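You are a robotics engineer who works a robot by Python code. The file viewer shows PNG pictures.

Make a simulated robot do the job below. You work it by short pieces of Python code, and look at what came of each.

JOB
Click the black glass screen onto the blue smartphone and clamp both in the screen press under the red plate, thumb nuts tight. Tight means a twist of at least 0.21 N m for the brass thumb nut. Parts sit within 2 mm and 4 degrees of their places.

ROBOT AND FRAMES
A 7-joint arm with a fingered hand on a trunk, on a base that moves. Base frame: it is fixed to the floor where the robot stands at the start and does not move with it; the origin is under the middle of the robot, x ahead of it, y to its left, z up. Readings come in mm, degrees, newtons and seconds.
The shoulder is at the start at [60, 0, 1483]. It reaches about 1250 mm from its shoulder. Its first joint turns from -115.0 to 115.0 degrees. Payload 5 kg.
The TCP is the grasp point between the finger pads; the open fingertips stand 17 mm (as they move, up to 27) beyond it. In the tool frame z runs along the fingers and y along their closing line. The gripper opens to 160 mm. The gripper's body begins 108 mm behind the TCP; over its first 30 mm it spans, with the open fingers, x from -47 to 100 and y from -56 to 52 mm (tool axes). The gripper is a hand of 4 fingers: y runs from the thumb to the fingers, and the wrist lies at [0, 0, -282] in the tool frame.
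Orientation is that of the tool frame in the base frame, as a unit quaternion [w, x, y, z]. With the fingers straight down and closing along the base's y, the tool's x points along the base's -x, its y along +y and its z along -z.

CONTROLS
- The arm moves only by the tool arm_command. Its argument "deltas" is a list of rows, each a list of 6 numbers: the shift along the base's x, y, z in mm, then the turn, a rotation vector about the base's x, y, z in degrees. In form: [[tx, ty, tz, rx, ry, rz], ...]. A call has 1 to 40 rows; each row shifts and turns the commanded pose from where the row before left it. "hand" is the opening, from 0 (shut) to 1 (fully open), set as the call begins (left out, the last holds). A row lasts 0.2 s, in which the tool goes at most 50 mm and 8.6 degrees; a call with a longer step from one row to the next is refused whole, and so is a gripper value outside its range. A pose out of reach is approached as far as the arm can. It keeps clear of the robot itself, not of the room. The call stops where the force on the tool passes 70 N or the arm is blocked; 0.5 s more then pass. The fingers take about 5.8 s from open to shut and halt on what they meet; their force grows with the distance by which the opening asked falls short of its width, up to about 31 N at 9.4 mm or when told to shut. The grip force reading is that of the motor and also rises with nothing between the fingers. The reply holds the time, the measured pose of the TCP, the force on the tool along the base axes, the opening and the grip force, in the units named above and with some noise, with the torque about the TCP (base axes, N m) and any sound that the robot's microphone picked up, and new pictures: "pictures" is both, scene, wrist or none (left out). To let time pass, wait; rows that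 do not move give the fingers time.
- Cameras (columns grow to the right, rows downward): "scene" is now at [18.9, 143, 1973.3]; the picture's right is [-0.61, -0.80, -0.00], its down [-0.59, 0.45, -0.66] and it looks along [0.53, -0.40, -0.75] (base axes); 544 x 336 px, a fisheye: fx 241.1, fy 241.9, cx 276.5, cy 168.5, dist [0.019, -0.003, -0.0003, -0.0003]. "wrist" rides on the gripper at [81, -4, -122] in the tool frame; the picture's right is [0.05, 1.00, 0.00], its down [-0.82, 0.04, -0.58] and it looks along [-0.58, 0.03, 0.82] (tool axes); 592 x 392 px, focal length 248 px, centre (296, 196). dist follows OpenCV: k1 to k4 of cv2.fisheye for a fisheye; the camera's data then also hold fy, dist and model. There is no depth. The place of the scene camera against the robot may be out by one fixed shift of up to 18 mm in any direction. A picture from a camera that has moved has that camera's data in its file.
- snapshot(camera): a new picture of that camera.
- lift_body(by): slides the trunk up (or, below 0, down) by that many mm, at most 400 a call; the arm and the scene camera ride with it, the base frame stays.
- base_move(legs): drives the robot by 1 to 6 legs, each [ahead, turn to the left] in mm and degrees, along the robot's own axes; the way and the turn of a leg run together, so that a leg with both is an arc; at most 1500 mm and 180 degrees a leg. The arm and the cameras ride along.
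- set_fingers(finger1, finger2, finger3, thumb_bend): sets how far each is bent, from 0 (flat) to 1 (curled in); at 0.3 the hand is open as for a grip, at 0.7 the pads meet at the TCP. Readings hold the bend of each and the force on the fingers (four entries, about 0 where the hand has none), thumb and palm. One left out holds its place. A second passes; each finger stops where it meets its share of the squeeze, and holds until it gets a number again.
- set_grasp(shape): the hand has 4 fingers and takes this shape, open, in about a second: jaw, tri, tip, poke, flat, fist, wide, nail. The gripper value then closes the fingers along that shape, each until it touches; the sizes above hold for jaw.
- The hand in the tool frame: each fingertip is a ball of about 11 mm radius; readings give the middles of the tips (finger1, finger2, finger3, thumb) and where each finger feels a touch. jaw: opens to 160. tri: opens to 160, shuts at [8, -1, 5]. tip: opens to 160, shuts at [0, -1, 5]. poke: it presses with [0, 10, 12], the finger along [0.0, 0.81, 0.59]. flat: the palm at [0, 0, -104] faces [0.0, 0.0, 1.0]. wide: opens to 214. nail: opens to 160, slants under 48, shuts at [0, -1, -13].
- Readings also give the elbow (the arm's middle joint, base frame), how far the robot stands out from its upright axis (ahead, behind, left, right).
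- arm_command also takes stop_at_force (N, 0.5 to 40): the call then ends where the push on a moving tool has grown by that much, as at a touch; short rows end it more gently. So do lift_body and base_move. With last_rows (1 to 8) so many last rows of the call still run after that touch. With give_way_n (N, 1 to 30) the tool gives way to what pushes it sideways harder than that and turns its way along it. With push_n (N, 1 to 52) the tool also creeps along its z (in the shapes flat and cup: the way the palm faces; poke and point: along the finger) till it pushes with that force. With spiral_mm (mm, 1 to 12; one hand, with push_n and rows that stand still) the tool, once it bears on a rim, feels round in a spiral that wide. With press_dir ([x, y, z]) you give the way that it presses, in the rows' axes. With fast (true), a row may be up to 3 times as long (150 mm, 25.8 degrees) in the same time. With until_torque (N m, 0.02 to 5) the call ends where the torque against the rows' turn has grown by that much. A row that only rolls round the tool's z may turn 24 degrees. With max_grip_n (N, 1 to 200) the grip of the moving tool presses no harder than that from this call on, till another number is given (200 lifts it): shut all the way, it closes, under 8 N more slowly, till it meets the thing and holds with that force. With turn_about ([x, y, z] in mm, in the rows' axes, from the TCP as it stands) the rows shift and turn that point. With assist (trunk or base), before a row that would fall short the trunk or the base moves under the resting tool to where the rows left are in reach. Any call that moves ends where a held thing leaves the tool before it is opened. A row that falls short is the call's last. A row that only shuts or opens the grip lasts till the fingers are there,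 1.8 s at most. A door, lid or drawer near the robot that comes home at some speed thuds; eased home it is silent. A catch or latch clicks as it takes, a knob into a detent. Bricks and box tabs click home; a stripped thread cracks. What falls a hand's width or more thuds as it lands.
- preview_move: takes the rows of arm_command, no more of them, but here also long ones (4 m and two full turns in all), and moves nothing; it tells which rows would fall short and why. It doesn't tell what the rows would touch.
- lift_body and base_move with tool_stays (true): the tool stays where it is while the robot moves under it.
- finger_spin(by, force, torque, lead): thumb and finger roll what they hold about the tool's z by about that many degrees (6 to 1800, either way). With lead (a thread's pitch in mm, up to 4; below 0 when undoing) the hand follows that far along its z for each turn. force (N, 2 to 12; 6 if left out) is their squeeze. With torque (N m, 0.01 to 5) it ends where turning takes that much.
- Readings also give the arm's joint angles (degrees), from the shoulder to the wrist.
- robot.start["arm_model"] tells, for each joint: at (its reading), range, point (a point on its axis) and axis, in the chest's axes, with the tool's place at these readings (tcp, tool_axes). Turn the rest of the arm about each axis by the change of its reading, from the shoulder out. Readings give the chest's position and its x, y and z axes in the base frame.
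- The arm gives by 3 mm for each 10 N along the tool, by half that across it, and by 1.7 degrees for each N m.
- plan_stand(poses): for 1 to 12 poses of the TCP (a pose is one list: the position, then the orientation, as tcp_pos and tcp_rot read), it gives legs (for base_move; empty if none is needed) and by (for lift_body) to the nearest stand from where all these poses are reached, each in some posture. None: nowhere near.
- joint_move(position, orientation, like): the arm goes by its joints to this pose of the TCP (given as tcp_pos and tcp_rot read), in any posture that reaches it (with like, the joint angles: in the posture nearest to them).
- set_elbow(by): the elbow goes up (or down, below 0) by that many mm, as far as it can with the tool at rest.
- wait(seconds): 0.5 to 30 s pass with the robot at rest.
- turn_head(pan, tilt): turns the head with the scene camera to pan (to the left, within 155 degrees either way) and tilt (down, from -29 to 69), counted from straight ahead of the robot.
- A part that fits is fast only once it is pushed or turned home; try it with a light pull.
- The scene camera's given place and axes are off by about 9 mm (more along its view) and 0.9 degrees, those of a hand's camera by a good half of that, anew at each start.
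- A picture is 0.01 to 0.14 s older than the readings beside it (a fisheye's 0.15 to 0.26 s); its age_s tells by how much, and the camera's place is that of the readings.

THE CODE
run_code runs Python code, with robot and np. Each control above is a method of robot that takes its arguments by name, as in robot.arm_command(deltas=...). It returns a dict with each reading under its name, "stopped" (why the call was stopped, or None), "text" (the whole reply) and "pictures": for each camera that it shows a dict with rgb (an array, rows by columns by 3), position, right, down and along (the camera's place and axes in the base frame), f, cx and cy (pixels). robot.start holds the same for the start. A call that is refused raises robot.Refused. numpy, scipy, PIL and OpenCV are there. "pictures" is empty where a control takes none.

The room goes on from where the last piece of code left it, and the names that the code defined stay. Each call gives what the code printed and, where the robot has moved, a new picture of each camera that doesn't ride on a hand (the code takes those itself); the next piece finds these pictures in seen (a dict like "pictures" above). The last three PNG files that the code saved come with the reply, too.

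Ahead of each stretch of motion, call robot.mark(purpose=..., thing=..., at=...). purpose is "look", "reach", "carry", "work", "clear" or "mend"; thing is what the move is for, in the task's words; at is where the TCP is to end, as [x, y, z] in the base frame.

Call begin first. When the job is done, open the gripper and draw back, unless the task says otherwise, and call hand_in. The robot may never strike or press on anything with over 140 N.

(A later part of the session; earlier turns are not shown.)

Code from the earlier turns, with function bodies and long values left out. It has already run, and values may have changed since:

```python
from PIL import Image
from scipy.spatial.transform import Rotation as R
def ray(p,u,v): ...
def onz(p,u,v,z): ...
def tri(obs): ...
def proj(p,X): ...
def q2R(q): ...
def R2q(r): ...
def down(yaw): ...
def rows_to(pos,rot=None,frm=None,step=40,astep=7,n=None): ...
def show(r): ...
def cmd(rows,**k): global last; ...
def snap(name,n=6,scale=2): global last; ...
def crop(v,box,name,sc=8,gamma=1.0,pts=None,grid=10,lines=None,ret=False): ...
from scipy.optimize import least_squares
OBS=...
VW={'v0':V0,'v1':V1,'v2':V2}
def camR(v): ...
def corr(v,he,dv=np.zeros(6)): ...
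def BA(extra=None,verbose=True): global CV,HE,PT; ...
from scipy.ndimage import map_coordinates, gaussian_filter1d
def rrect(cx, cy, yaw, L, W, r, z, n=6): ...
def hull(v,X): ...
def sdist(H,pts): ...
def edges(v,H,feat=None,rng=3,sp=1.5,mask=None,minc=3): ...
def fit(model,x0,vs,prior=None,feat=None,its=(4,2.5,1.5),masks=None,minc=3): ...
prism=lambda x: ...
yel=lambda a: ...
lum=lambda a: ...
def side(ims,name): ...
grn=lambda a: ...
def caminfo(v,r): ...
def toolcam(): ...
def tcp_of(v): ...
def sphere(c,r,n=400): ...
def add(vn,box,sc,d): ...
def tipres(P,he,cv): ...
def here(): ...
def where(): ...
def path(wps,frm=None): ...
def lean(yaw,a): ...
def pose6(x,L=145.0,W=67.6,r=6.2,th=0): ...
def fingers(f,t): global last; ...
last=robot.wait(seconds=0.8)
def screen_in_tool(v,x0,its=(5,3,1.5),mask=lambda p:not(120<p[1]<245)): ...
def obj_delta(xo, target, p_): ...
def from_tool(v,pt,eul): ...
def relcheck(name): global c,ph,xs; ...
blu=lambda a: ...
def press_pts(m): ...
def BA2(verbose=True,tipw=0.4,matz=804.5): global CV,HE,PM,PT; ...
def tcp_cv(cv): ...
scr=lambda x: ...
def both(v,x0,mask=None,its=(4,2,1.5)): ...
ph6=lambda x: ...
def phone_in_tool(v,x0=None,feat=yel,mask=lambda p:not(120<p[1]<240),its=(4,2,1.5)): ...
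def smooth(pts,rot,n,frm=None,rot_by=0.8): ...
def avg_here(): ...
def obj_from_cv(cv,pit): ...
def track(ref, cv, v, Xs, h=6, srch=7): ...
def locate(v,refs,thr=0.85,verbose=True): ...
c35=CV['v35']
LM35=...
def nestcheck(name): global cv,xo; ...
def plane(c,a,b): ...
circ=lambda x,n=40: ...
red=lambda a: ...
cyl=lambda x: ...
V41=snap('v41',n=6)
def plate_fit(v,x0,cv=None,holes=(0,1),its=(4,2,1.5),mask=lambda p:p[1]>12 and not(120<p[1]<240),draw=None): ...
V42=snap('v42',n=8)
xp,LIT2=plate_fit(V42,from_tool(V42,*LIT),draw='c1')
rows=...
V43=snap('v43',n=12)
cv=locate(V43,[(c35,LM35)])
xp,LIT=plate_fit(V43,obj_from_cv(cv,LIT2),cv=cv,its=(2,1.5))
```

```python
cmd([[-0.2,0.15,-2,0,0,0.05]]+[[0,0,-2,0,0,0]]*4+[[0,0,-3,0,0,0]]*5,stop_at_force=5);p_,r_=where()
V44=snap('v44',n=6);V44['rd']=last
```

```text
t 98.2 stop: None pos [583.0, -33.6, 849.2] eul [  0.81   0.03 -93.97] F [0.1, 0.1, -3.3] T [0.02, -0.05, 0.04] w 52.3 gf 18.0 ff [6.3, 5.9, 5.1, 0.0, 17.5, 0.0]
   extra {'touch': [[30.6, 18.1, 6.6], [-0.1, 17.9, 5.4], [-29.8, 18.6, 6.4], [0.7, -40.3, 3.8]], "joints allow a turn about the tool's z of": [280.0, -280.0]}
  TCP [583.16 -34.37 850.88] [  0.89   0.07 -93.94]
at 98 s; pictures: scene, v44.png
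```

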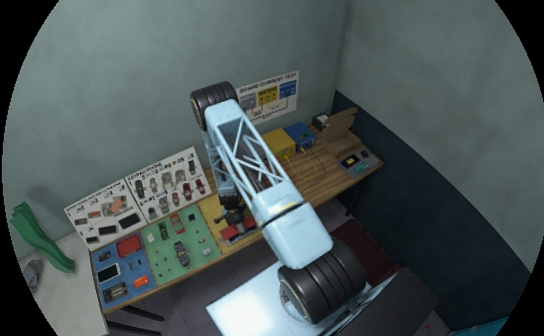

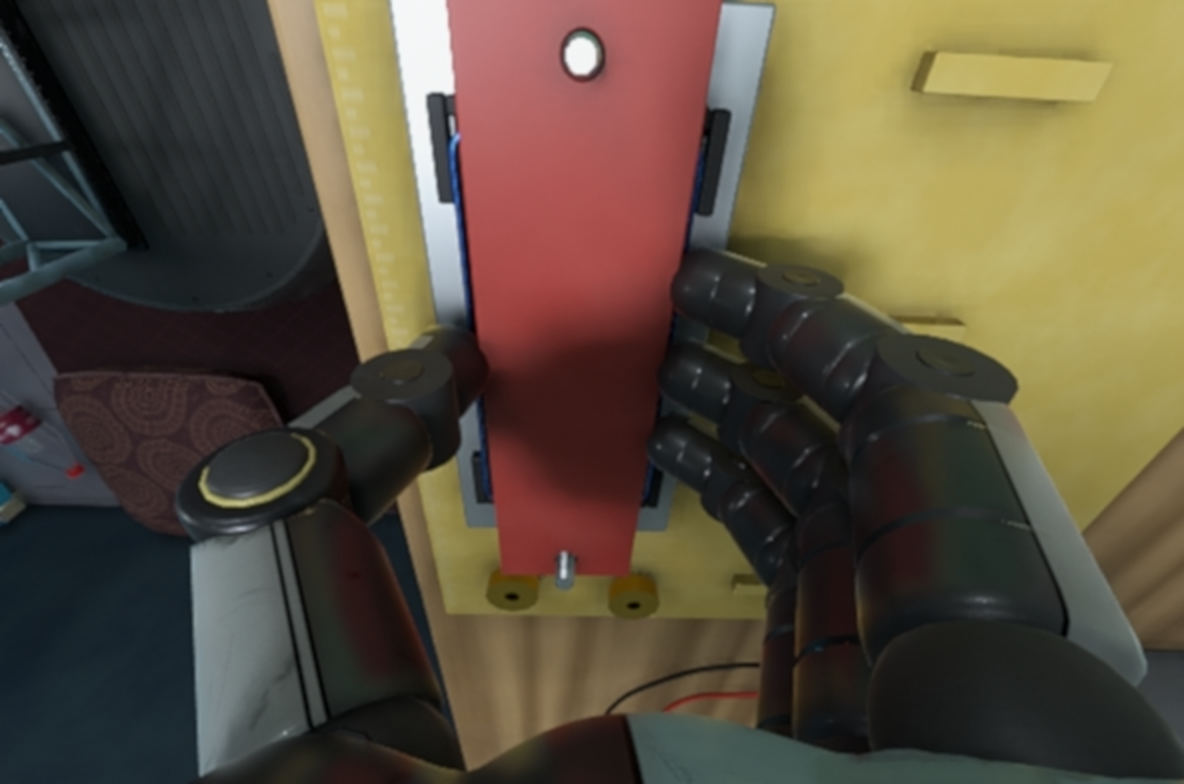

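```python
cmd([[0,0,-1.2,0,0,0]]*2+[[0,0,-0.8,0,0,0]]*8,stop_at_force=6);p_,r_=where()
V45=snap('v45',n=6);V45['rd']=last
cv=locate(V45,[(c35,LM35)]);print(tcp_cv(cv)[0],obj_from_cv(cv,LIT))
```

```text
t 100.3 stop: stopped in row 8: the force on the tool changed by as much as was asked; the commanded pose now lies on the row's line, as far along as the tool got pos [583.6, -33.2, 845.8] eul [  0.89  -0.05 -93.97] F [0.5, 0.8, -1.6] T [-0.07, -0.03, 0.01] w 52.4 gf 17.7 ff [6.2, 6.1, 5.3, 0.0, 17.6, 0.0]
   extra {'touch': [[29.7, 17.8, 5.8], [0.2, 18.2, 5.9], [-30.1, 17.7, 6.1], [-0.3, -40.0, 4.8]], "joints allow a turn about the tool's z of": [280.0, -280.0], 'stopped in row 8': "the force on the tool changed by as much as was asked; the commanded pose now lies on the row's line, as far along as the tool got"}
  TCP [582.98 -34.52 845.65] [  0.91  -0.05 -93.88]
locate [ 0.17  0.62 -0.06 -0.12  0.01 -0.09] res [0.21 0.52 0.08 0.36 0.06 0.19 0.09 7.99 0.6  0.24]
[582.99 -34.18 845.78] [571.44 -42.37 841.42   0.67   0.07  -3.96]
at 100 s; pictures: scene, v45.png
```

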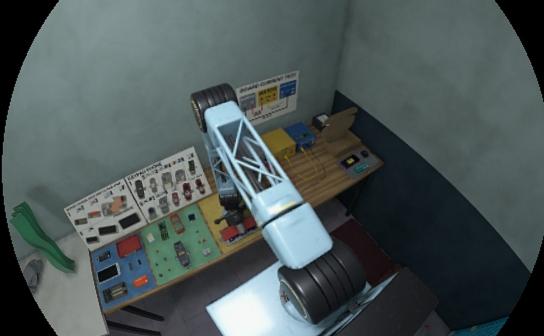

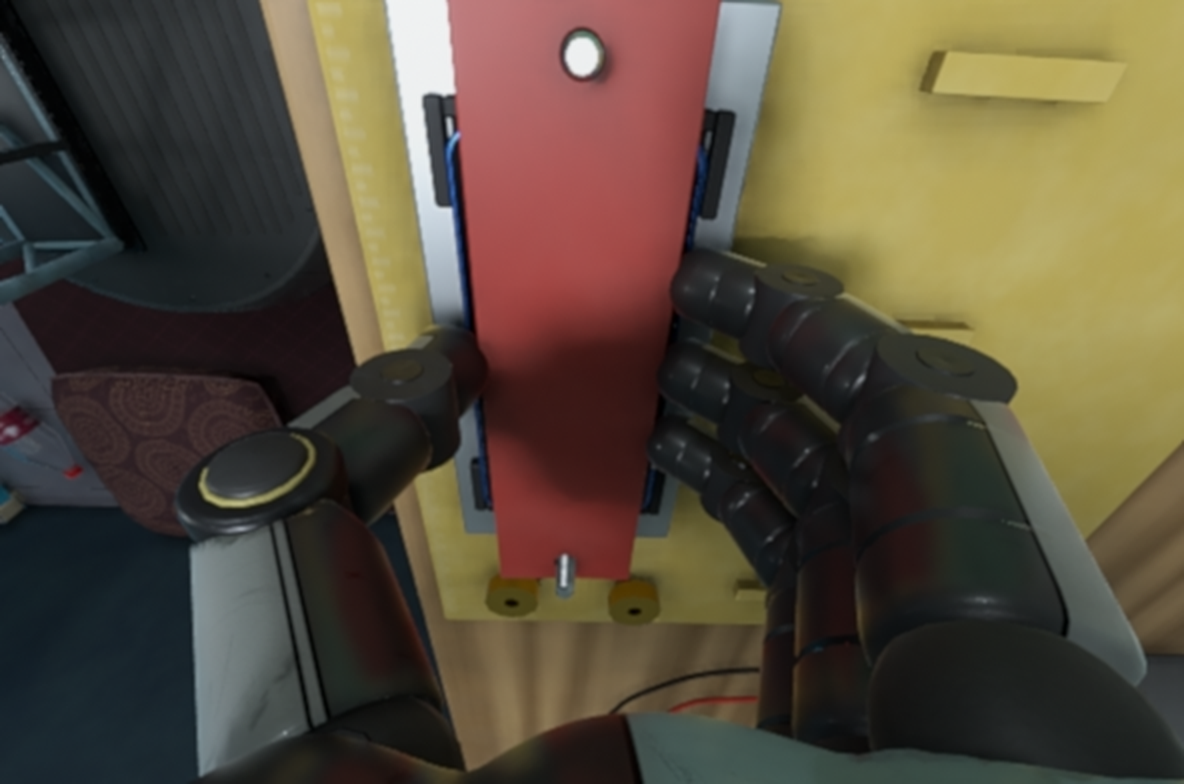

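```python
robot.mark(purpose='clear',thing='red plate',at=[586,-70,885])
cmd([[0]*6,[0,0,2,0,0,0],[0,0,8,0,0,0],[0.5,-6,14,0,0.3,0],[1,-14,10,0,0.3,0],[1.5,-16,5,0,0.3,0]],hand=0.56);p_,r_=where()
robot.mark(purpose='reach',thing='brass thumb nut',at=[600.3,-213.2,823])
last=robot.set_grasp(shape='tip');show(last);print(last['fingertips'],last['bend'])
V46=snap('v46',n=12);V46['rd']=last
```

```text
t 103.3 stop: None pos [586.6, -69.1, 884.0] eul [  0.25  -0.07 -94.05] F [0.2, 1.0, -0.2] T [-0.02, 0.02, -0.01] w 89.8 gf 0.1 ff [0.0, 0.1, 0.1, 0.0, 0.1, 0.1]
   extra {"joints allow a turn about the tool's z of": [340.0, -330.0]}
  TCP [585.78 -68.74 885.4 ] [  0.24  -0.2  -93.99]
t 104.2 stop: None pos [586.5, -69.4, 884.0] eul [  0.33  -0.15 -94.05] F [-0.1, -0.5, 0.0] T [-0.03, 0.01, -0.02] w 159.8 gf 0.0 ff [0.0, 0.0, 0.0, 0.0, 0.0, 0.1]
[[30.1, 119.2, -10.2], [-0.3, 90.2, 6.5], [-30.5, 118.5, -10.3], [-0.2, -89.9, 5.3]] [0.05, 0.3, 0.08, 0.31]
at 104 s; pictures: scene, v46.png
```

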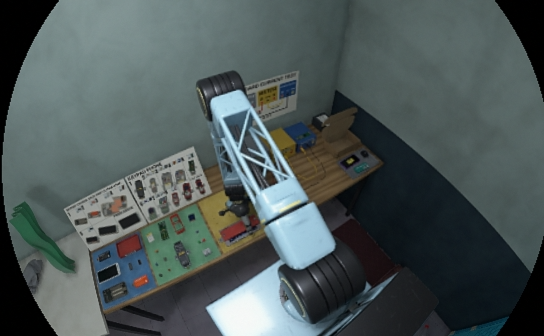

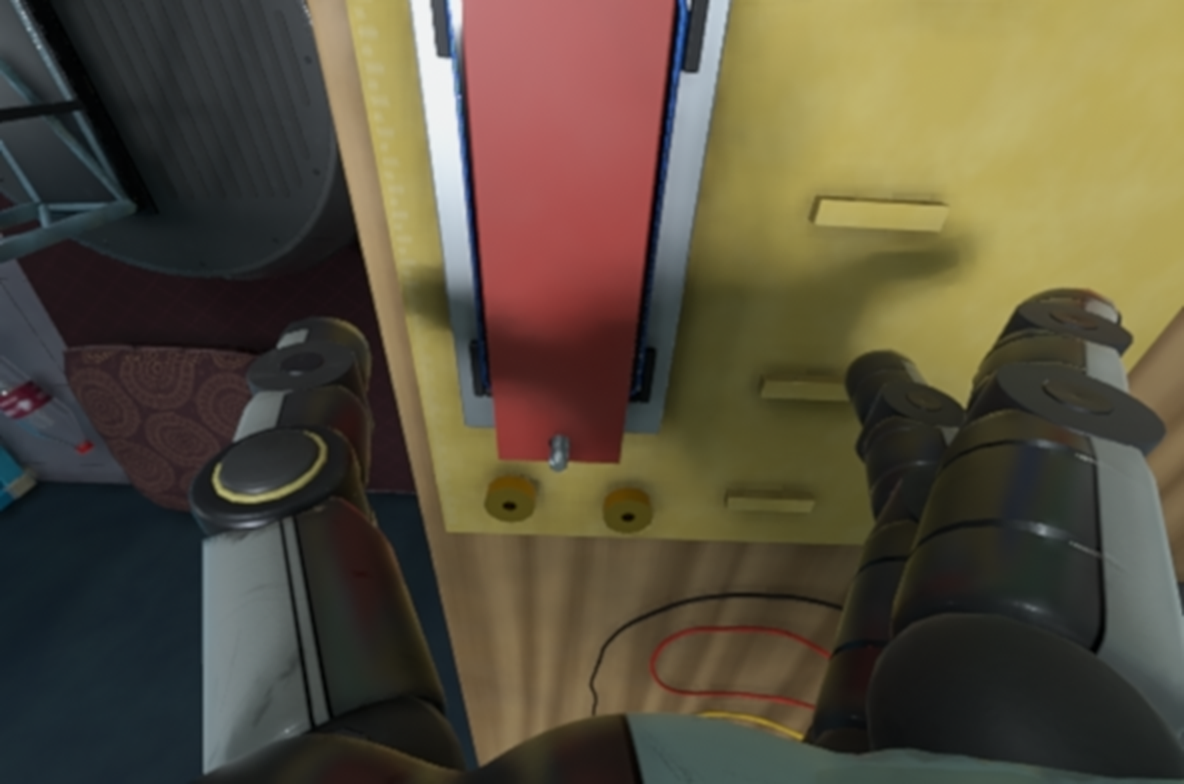

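```python
rows=smooth([[594,-150,884],[599.5,-200,870],[600.3,-213.2,843]],down(-94),20,frm=avg_here())
cmd(rows,hand=0.28);p_,r_=where();print(last['fingertips'],last['joint angles'])
V47=snap('v47',n=12);V47['rd']=last
crop(V47,(120,20,400,230),'c1',sc=5,gamma=.6,grid=20)
```

```text
t 108.6 stop: None pos [601.6, -213.7, 842.0] eul [ -0.25   0.07 -94.13] F [-0.5, 0.8, 0.2] T [-0.01, 0.0, 0.02] w 44.8 gf 0.1 ff [0.0, 0.0, 0.0, 0.1, 0.1, 0.1]
   extra {"joints allow a turn about the tool's z of": [250.0, -220.0]}
  TCP [ 598.95 -213.8   842.49] [ -0.24   0.07 -94.09]
[[29.8, 123.8, -14.0], [-0.2, 33.9, 6.1], [-29.8, 125.1, -15.1], [-0.2, -35.6, 5.3]] [20.2, 74.7, -1.6, 99.5, 14.6, 6.2, -31.1]
at 109 s; pictures: scene, v47.png, c1.png
```

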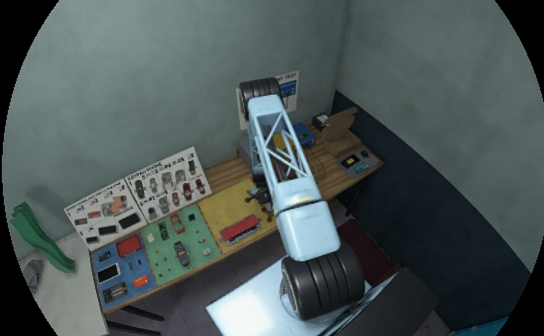

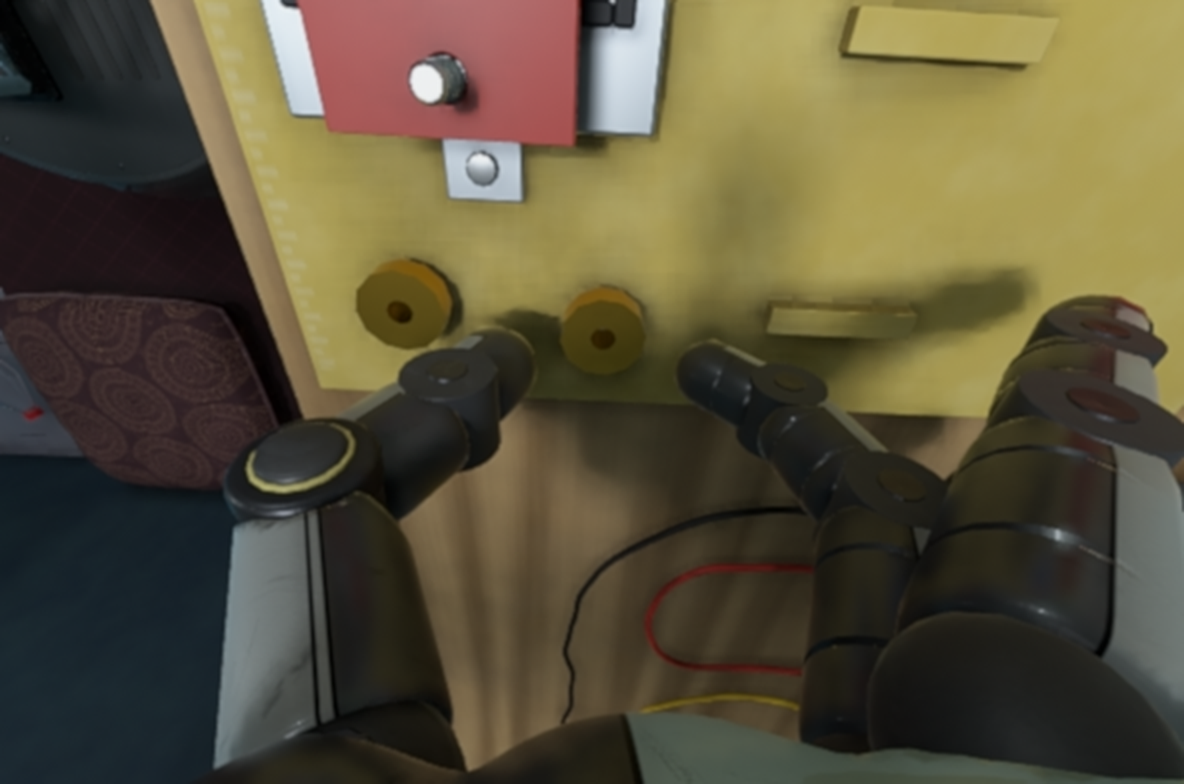

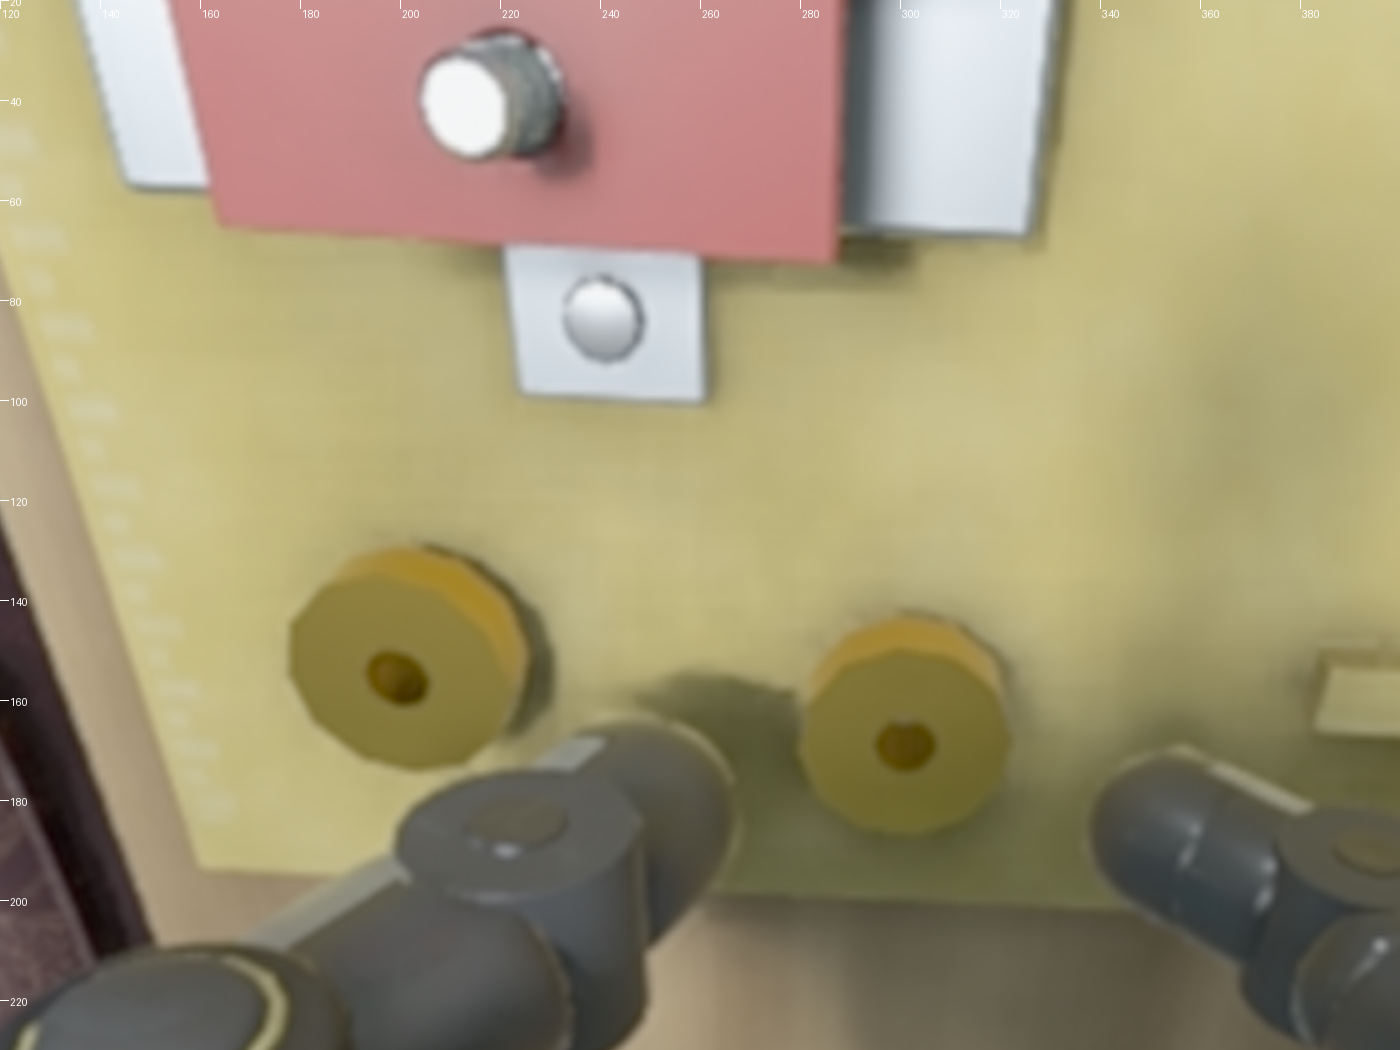

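```python
VW['v47']=V47
add('v47',(120,20),5,dict(prNR=(123,187),prFR=(1032,238),studR=(465,106),tabNR=(519,395),tabFR=(707,403),nutA=(398,678),nutB=(906,744),matNR=(198,867)))
OBS['studL'].pop('v35',None);OBS['studR'].pop('v2',None)
BA2(verbose=False)
print({n:(PT[n].round(2).tolist(),np.round(proj(CV['v47'],PT[n])[0]-OBS[n]['v47'],1).tolist()) for n in OBS if 'v47' in OBS[n]})
print(tcp_cv(CV['v47'])[0])
def ortho(c,ctr,z,half=25,sc=14,gamma=.7):
    g=np.arange(-half*sc,half*sc)/sc;X,Y=np.meshgrid(ctr[0]+g,ctr[1]-g)
    q=proj(c,np.c_[X.ravel(),Y.ravel(),np.full(X.size,z)])
    a=np.stack([map_coordinates(c['rgb'][...,k],[q[:,1],q[:,0]],order=3).reshape(X.shape) for k in range(3)],-1)
    return Image.fromarray((np.clip(a/255,0,1)**gamma*255).astype(np.uint8))
side([ortho(CV['v47'],PT[n],PT[n][2]) for n in ('nutA','nutB')],'c1')
```

```text
cost 87.61952695207569 he [-3.97 -1.21 -8.28 -0.4  -0.29 -0.08  0.2 ] sd [0.64 0.7  0.98 0.06 0.08 0.11 0.2 ]
{'v0': [-0.18, 0.54, 0.19, 0.07, 0.02, 0.03], 'v1': [-0.94, 0.17, 0.14, 0.05, 0.1, 0.03], 'v2': [-0.52, 0.06, 0.2, 0.0, 0.06, 0.0], 'v3': [-0.52, -0.55, 0.43, 0.02, -0.03, -0.01], 'v4': [0.97, 0.98, 0.4, 0.0, -0.01, 0.01], 'v17': [0.56, 0.05, -0.18, -0.03, 0.01, -0.03], 'v24': [-0.83, -0.08, 1.06, -0.02, 0.04, -0.05], 'v26': [0.65, -0.27, -0.27, 0.02, -0.04, -0.03], 'v35': [-0.0, -1.02, -0.64, -0.1, -0.0, 0.01], 'v47': [0.89, 0.11, -0.41, -0.03, -0.06, 0.06]}
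{'px': (571.41, 0.66), 'py': (-41.62, 0.94), 'yaw': (-4.0, 0.12), 'zb': (817.44, 0.65), 'Lb': (209.28, 0.44), 'Wb': (99.08, 0.26), 'Lp': (148.57, 0.36), 'Wp': (70.79, 0.37), 'zp': (818.62, 0.68), 'a': (75.88, 0.17), 'b': (36.81, 0.1), 't': (4.5, 0.07), 'zg': (823.71, 0.65), 's': (92.06, 0.2), 'zs': (857.03, 0.64), 'Lt': (253.63, 0.52), 'Wt': (23.59, 0.12), 'zt': (807.46, 0.65)}
{'matNR': ([482.33, -242.49, 803.94], [0.1, 0.3]), 'nutA': ([530.61, -201.1, 819.05], [-0.1, 0.1]), 'nutB': ([599.3, -212.46, 819.01], [0.1, 0.2]), 'prNR': ([514.69, -142.55, 817.44], [0.4, -0.0]), 'prFR': ([613.53, -149.45, 817.44], [-0.2, -0.0]), 'studR': ([564.99, -133.45, 857.03], [-0.1, -0.1]), 'tabFR': ([574.34, -168.94, 807.46], [-0.1, -0.1]), 'tabNR': ([550.8, -167.3, 807.46], [0.1, -0.4])}
[ 600.06 -213.77  842.13]
at 109 s; pictures: c1.png
```

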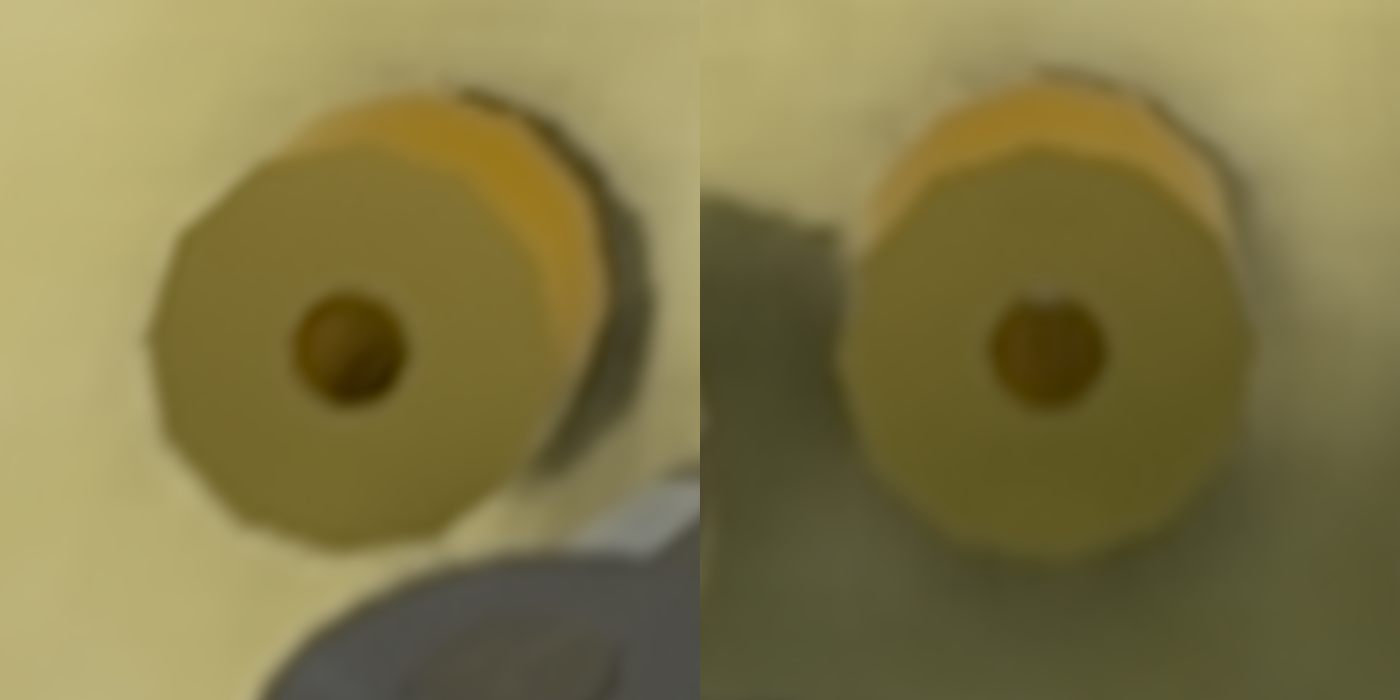

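```python
cmd(path([([599.5,-212.6,829],down(-103),dict(n=3)),([599.5,-212.6,825.5],None,dict(n=1))],frm=tcp_cv(CV['v47'])))
cmd([[0,0,-0.8,0,0,0]]*7,stop_at_force=2.5);p_,r_=where()
V48=snap('v48',n=6);V48['rd']=last
c47=CV['v47']
LM47=[PT[n] for n in ('prNR','prFR','studR','tabNR','tabFR','nutA','matNR')]+[onz(c47,163.5,65.5,841.4),onz(c47,287.5,72.5,841.4),onz(c47,240.6,83.8,810),onz(c47,423.5,27,812),onz(c47,384,166,812)]
cv=locate(V48,[(c47,LM47+[PT['nutB']])]);p_,r_=tcp_cv(cv);print(p_,r_.inv().apply(PT['nutB']-p_))
```

```text
t 109.9 stop: None pos [599.6, -211.4, 825.5] eul [   0.      0.   -103.07] F [0.4, -0.1, -0.7] T [-0.03, -0.05, -0.04] w 44.8 gf 0.1 ff [0.0, 0.1, 0.0, 0.1, 0.0, 0.1]
   extra {"joints allow a turn about the tool's z of": [250.0, -230.0]}
t 111.8 stop: stopped in row 7: the force on the tool changed by as much as was asked; the commanded pose now lies on the row's line, as far along as the tool got pos [601.3, -212.9, 824.3] eul [   0.      0.   -102.91] F [0.7, 0.1, -0.1] T [0.0, 0.05, -0.02] w 44.7 gf 0.1 ff [0.1, 0.0, 0.0, 0.1, 0.7, 0.0]
   extra {'touch': [None, None, None, [0.5, -38.6, 19.4]], "joints allow a turn about the tool's z of": [250.0, -230.0], 'stopped in row 7': "the force on the tool changed by as much as was asked; the commanded pose now lies on the row's line, as far along as the tool got"}
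  TCP [ 600.42 -212.46  823.13] [  -0.13   -0.03 -102.84]
locate [-0.14 -0.51 -0.56 -0.02  0.03 -0.02] res [0.23 0.22 0.14 0.47 0.3  0.41 2.55 0.2  0.12 0.32 0.65]
[ 600.19 -213.01  822.61] [ 0.34 -0.98  3.6 ]
at 112 s; pictures: scene, v48.png
```

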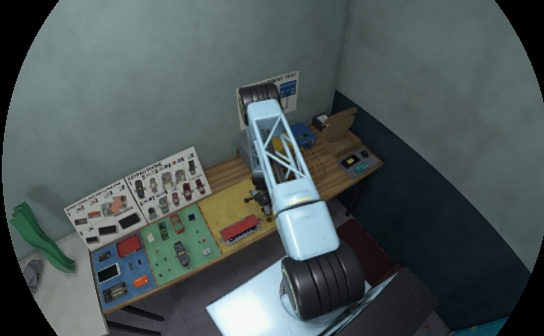

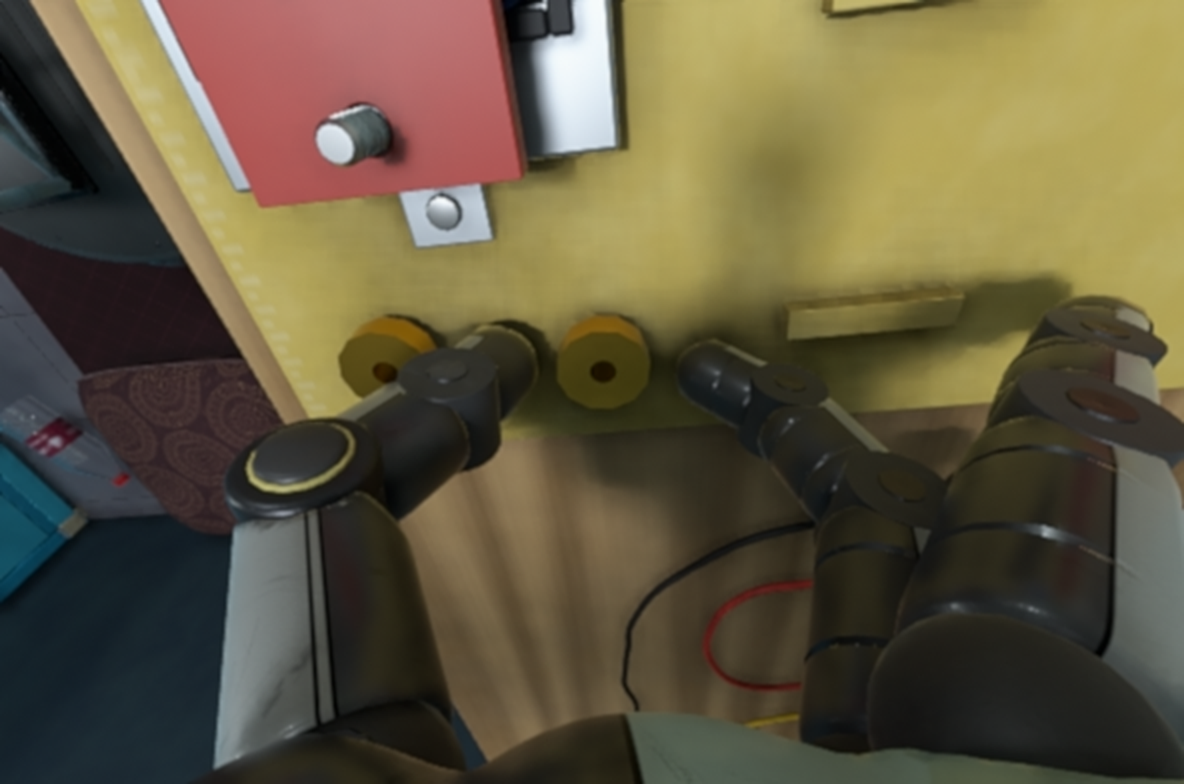

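```python
cmd([[-0.3,0.1,0,0,0,0],[0]*6],hand=0,max_grip_n=12);print(last['fingertips']);where()
robot.mark(purpose='carry',thing='brass thumb nut',at=[565,-133.5,874])
cmd([[0,0,0.8,0,0,0],[0,0,1.5,0,0,0],[0,0,2.5,0,0,0]]);print(last['fingertips']);where()
V49=snap('v49',n=12);V49['rd']=last
crop(V49,(240,140,370,220),'c1',sc=11,gamma=.6)
```

```text
t 113.7 stop: None pos [599.3, -214.2, 824.1] eul [   0.      0.   -102.91] F [-0.5, -0.1, -1.2] T [0.01, 0.01, 0.01] w 25.5 gf 12.1 ff [0.1, 10.0, 0.1, 0.0, 10.5, 0.1]
   extra {'touch': [None, [-0.2, 14.3, 5.3], None, [-0.3, -15.9, 4.6]], "joints allow a turn about the tool's z of": [250.0, -230.0]}
[[29.8, 109.1, -1.9], [0.0, 21.7, 6.4], [-30.3, 108.3, -2.4], [-0.2, -23.7, 4.6]]
  TCP [ 601.1  -213.74  823.83] [  -0.1    -0.16 -102.93]
t 114.7 stop: None pos [600.1, -212.9, 826.4] eul [   0.      0.   -102.91] F [-0.5, 0.5, -0.9] T [0.04, 0.01, -0.01] w 25.5 gf 11.6 ff [0.1, 10.1, 0.0, 0.0, 10.2, 0.0]
   extra {'touch': [None, [0.0, 14.5, 6.0], None, [-0.2, -14.1, 4.6]], "joints allow a turn about the tool's z of": [250.0, -230.0]}
[[30.4, 98.7, 3.0], [0.0, 21.7, 6.4], [-29.5, 95.2, 3.9], [-0.2, -23.7, 4.6]]
  TCP [ 599.76 -212.97  826.54] [  -0.12   -0.04 -102.89]
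at 115 s; pictures: scene, v49.png, c1.png
```

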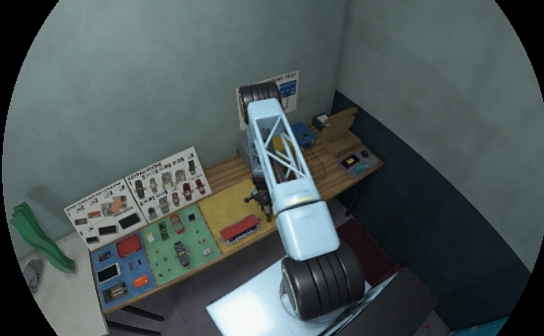

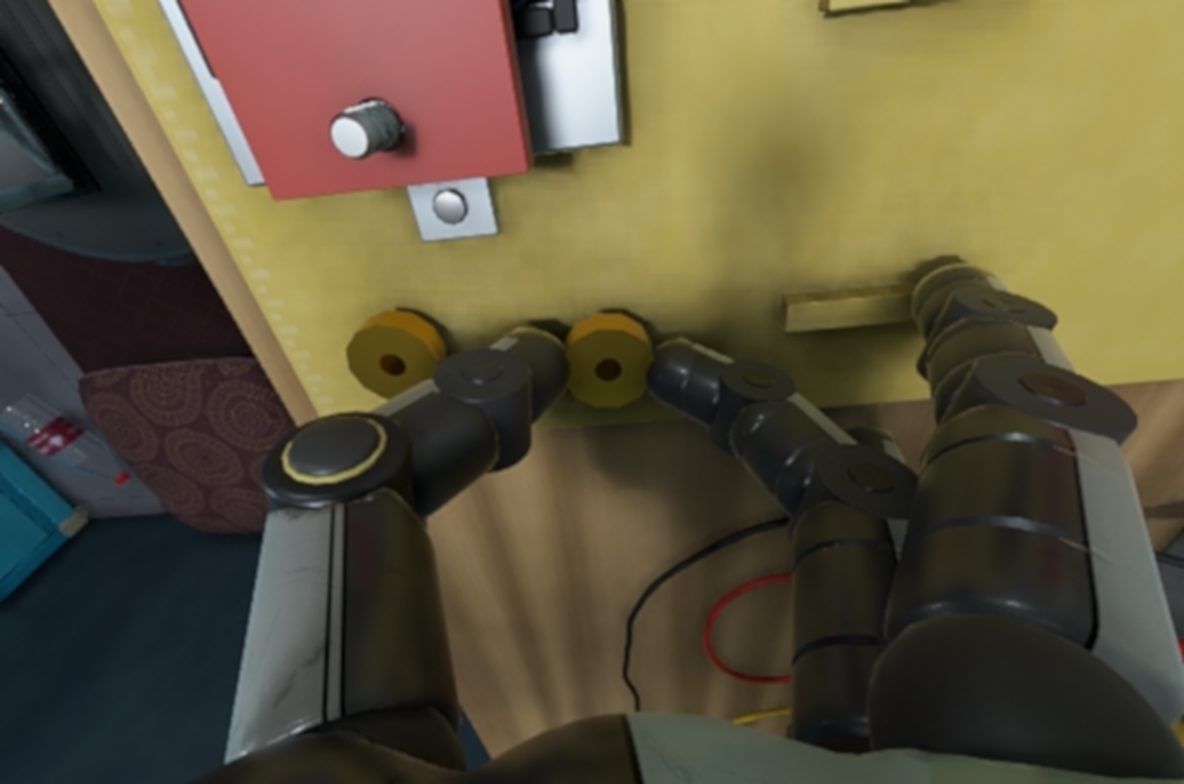

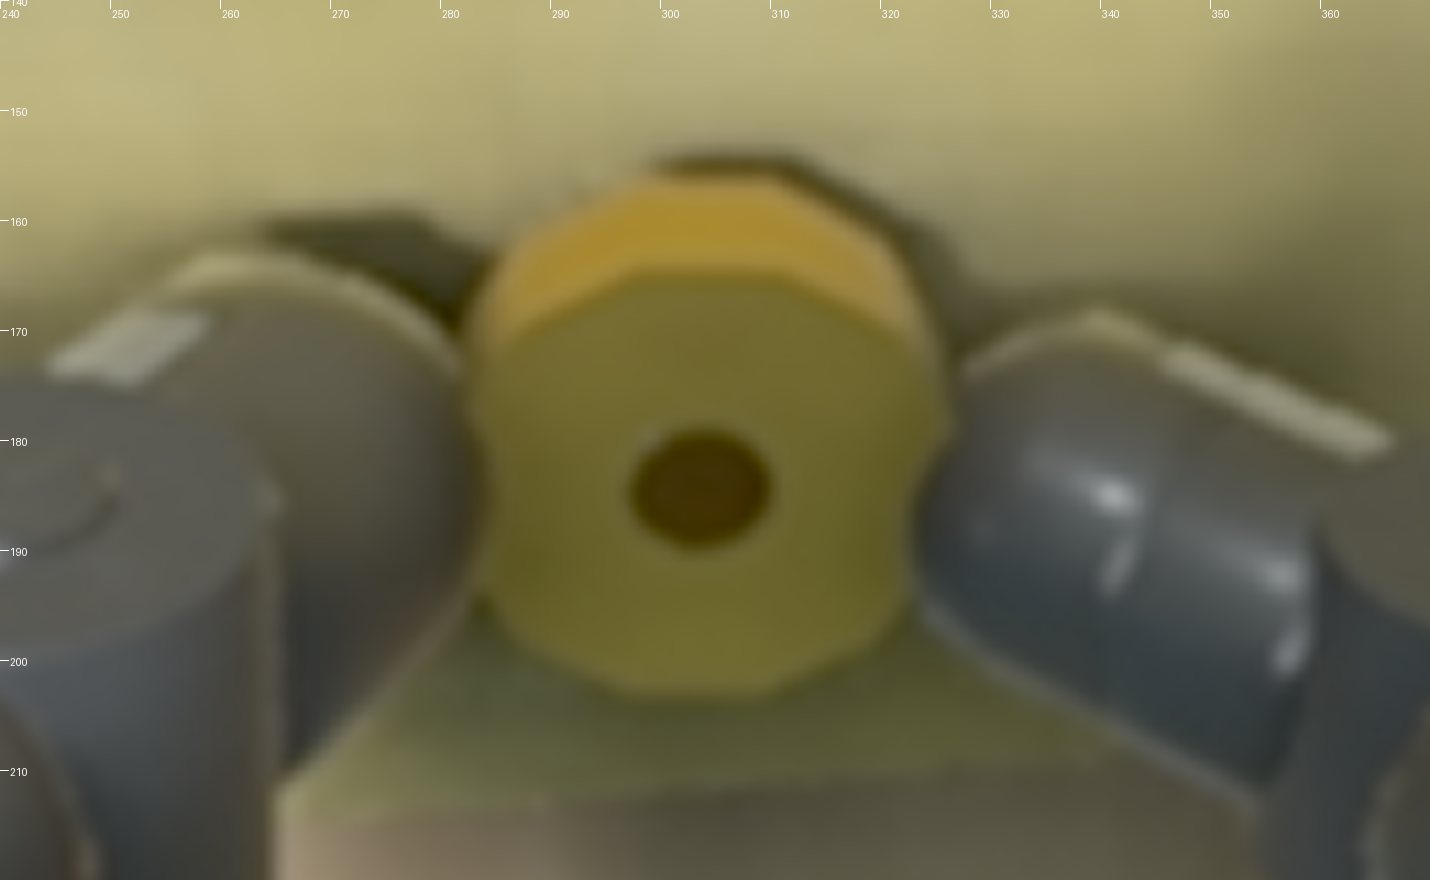

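```python
tc=corr(toolcam(),HE);print(onz(tc,303.7,184.5,4.2))
rows=smooth([[599,-212,845],[593,-197,872],[578,-162,885],[567,-137,883],[565,-133.9,879]],down(-103),12,frm=avg_here())
cmd(rows);p_,r_=where();print(last['fingertips'])
V50=snap('v50',n=12);V50['rd']=last
crop(V50,(180,90,420,280),'c1',sc=6,gamma=.6)
```

```text
[0.75 0.52 4.2 ]
t 117.5 stop: None pos [564.1, -134.3, 878.6] eul [   0.12    0.34 -102.82] F [0.0, 0.0, -0.1] T [0.02, 0.01, -0.01] w 25.5 gf 12.2 ff [0.0, 10.2, 0.1, 0.0, 10.1, 0.0]
   extra {'touch': [None, [-0.4, 14.3, 5.9], None, [0.1, -14.0, 3.9]], "joints allow a turn about the tool's z of": [290.0, -280.0]}
  TCP [ 564.68 -134.42  879.  ] [   0.13    0.43 -102.91]
[[30.1, 97.5, 4.5], [0.0, 21.7, 6.4], [-29.5, 95.2, 3.9], [-0.2, -23.7, 4.6]]
at 118 s; pictures: scene, v50.png, c1.png
```

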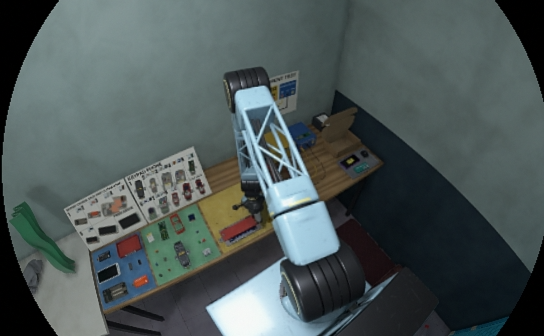

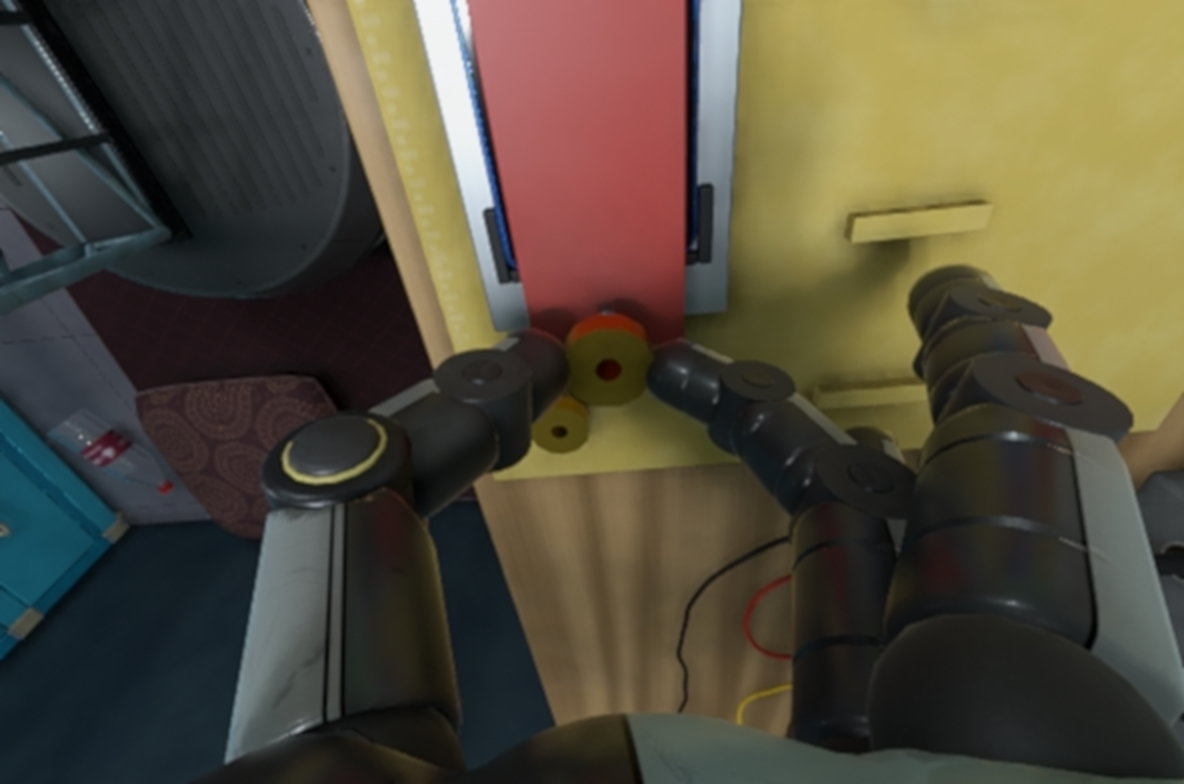

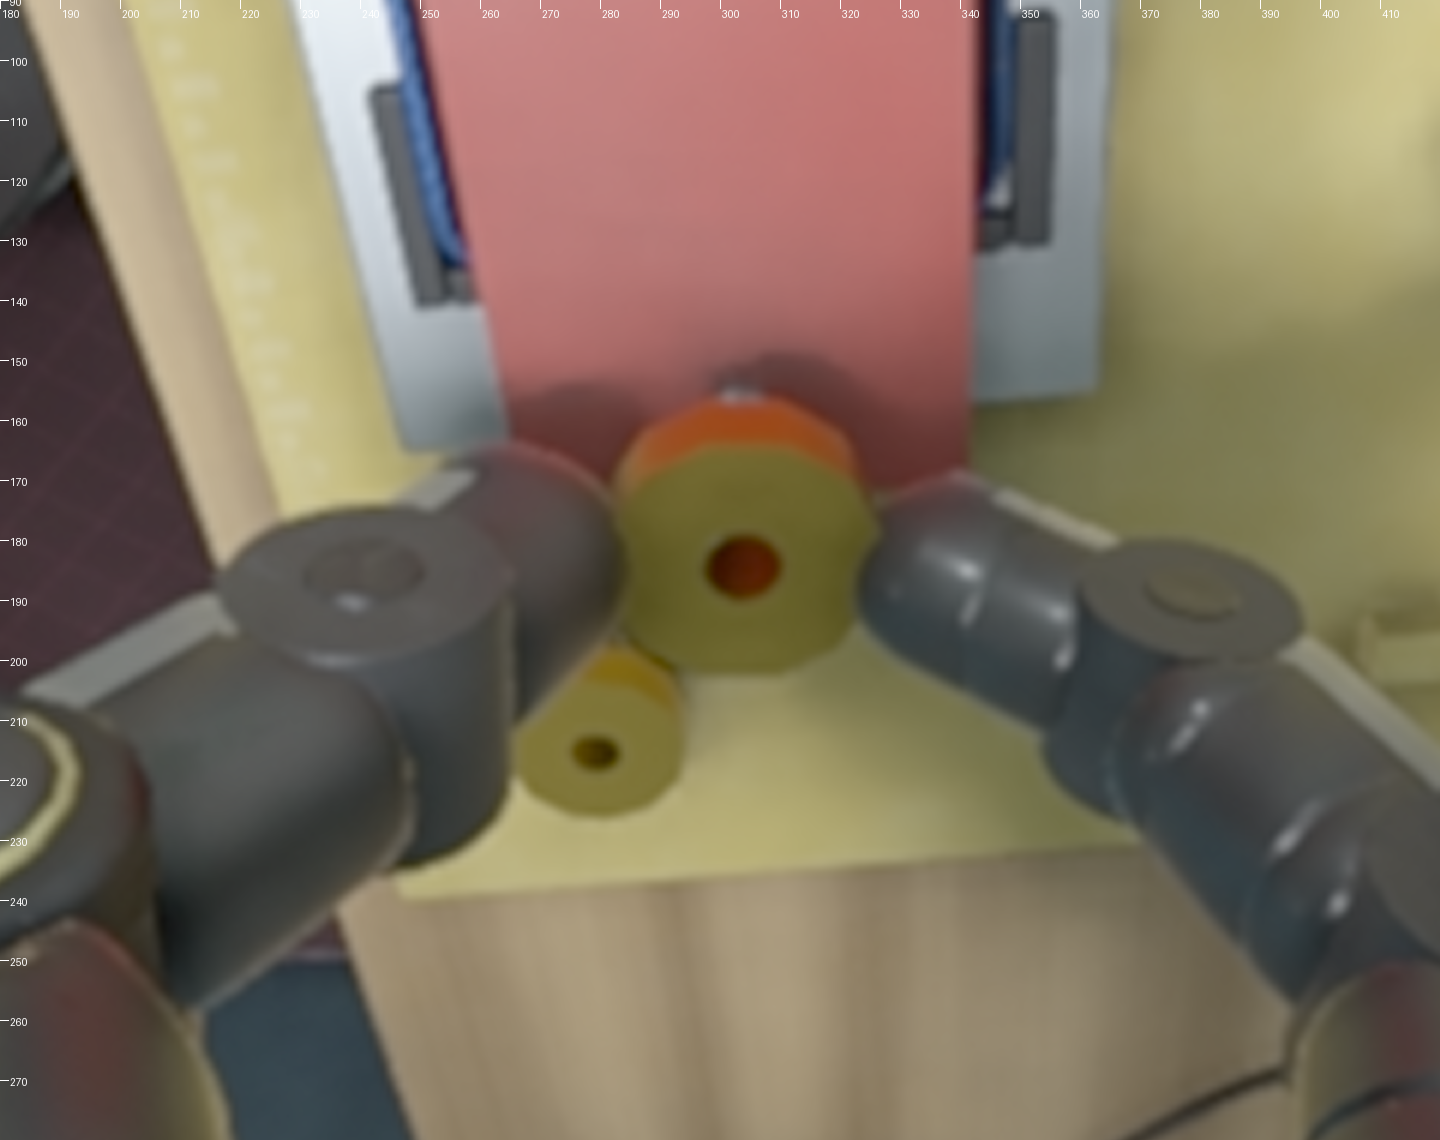

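```python
def locate_pts(v,box,sc,d):
    Xs=np.array([PT[n] for n in d]);U=np.array([(box[0]+a/sc,box[1]+b/sc) for a,b in d.values()])
    f=lambda q:np.r_[((proj(corr(v,HE,q),Xs)-U)/0.3).ravel(),q[:3]/0.8,q[3:]/0.1]
    s=least_squares(f,np.zeros(6));print('locate',s.x,np.linalg.norm(s.fun[:-6].reshape(-1,2),axis=1)*.3);return corr(v,HE,s.x)
c50=locate_pts(V50,(180,90),6,dict(gNR=(415,310),gFR=(1052,246),prNR=(402,453),prFR=(1098,393),nutA=(596,753),matNR=(404,900)))
p_,r_=tcp_cv(c50);print(p_,'stud in tool',r_.inv().apply(PT['studR']-p_))
def nutprof(v):
    a=v['rgb'];out=[]
    uc=301.5 if v is V48 else 303.7
    col=np.mean([[map_coordinates(a[...,k],[np.arange(150,210,.1),np.full(600,u)],order=1) for k in range(3)] for u in uc+np.arange(-2,2.1,1)],0)
    g=np.linalg.norm(gaussian_filter1d(col,6,axis=1,order=1),axis=0)
    from scipy.signal import find_peaks
    i,_=find_peaks(g,height=0.35,distance=15);return [(round(150+j*.1,1),round(g[j],1)) for j in i]
for v in (V48,V49,V50): print(np.array(nutprof(v)).tolist())
for tilt in (0,3,-3):
    Rm=R.from_euler('y',tilt,degrees=True)
    print(tilt,proj(tc,Rm.apply([[14.2,0,14.7],[14.2,0,0],[4.1,0,0],[-4.1,0,0],[-14.2,0,0]])+[0.75,0.5,4.2])[:,1])
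```

```text
locate [-0.64  0.42 -0.1  -0.01  0.11 -0.03] [0.29 0.04 0.38 0.53 0.27 0.51]
[ 563.74 -134.02  878.94] stud in tool [ 0.68  1.08 21.92]
[[151.9, 1.0], [155.3, 2.4], [157.9, 1.4], [165.6, 2.4], [180.2, 2.4], [190.6, 2.3], [203.7, 1.7], [208.6, 0.4]]
[[153.7, 4.0], [156.4, 3.7], [164.4, 2.5], [179.1, 2.3], [189.8, 2.1], [203.0, 1.4]]
[[150.9, 1.2], [155.3, 2.2], [157.3, 2.1], [164.2, 1.4], [179.2, 2.1], [189.8, 1.9], [202.7, 2.7]]
0 [153.9  164.78 179.02 189.8  202.24]
3 [153.37 165.41 179.21 189.61 201.55]
-3 [154.5  164.22 178.84 189.98 202.89]
at 118 s; pictures: none, as the robot has not moved
```

```python
cmd([[0.2,0,-1,0,0,0]]+[[0,0,-0.9,0,0,0]]*14,stop_at_force=3);p_,r_=where();print(last['fingertips'])
V51=snap('v51',n=8);V51['rd']=last
LM50=[PT[n] for n in ('gNR','gFR','prFR','nutA','matNR','prNR')]+[onz(c50,241.5,104.5,823.7),onz(c50,356,92,823.7),onz(c50,425,121,812),onz(c50,424,108,808),onz(c50,494,102,812)]
cv=locate(V51,[(c50,LM50)]);p_,r_=tcp_cv(cv);print(p_,'stud in tool',r_.inv().apply(PT['studR']-p_));print(np.array(nutprof(V51)).tolist())
crop(V51,(220,120,390,240),'c1',sc=7,gamma=.6)
```

```text
t 120.9 stop: None pos [565.3, -134.5, 866.7] eul [   0.12    0.34 -102.91] F [-0.4, 0.1, -0.8] T [-0.02, 0.02, 0.02] w 25.5 gf 12.1 ff [0.0, 10.0, 0.0, 0.0, 10.6, 0.1]
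   extra {'touch': [None, [0.2, 13.8, 4.9], None, [-0.2, -13.1, 3.6]], "joints allow a turn about the tool's z of": [290.0, -270.0]}
  TCP [ 565.19 -134.82  866.49] [   0.04    0.36 -102.89]
[[30.1, 97.5, 4.5], [0.0, 21.7, 6.4], [-29.5, 95.2, 3.9], [-0.2, -23.7, 4.6]]
locate [-0.15  0.67  0.34  0.05  0.   -0.02] res [ 0.14  0.16  0.36  0.08 10.78  0.06  0.09  0.23  0.11  0.18]
[ 565.   -134.04  866.76] stud in tool [ 0.51 -0.15  9.74]
[[152.3, 1.3], [156.5, 1.7], [163.6, 1.3], [179.1, 2.0], [182.3, 0.5], [190.0, 1.2], [203.3, 2.5]]
at 121 s; pictures: scene, v51.png, c1.png
```

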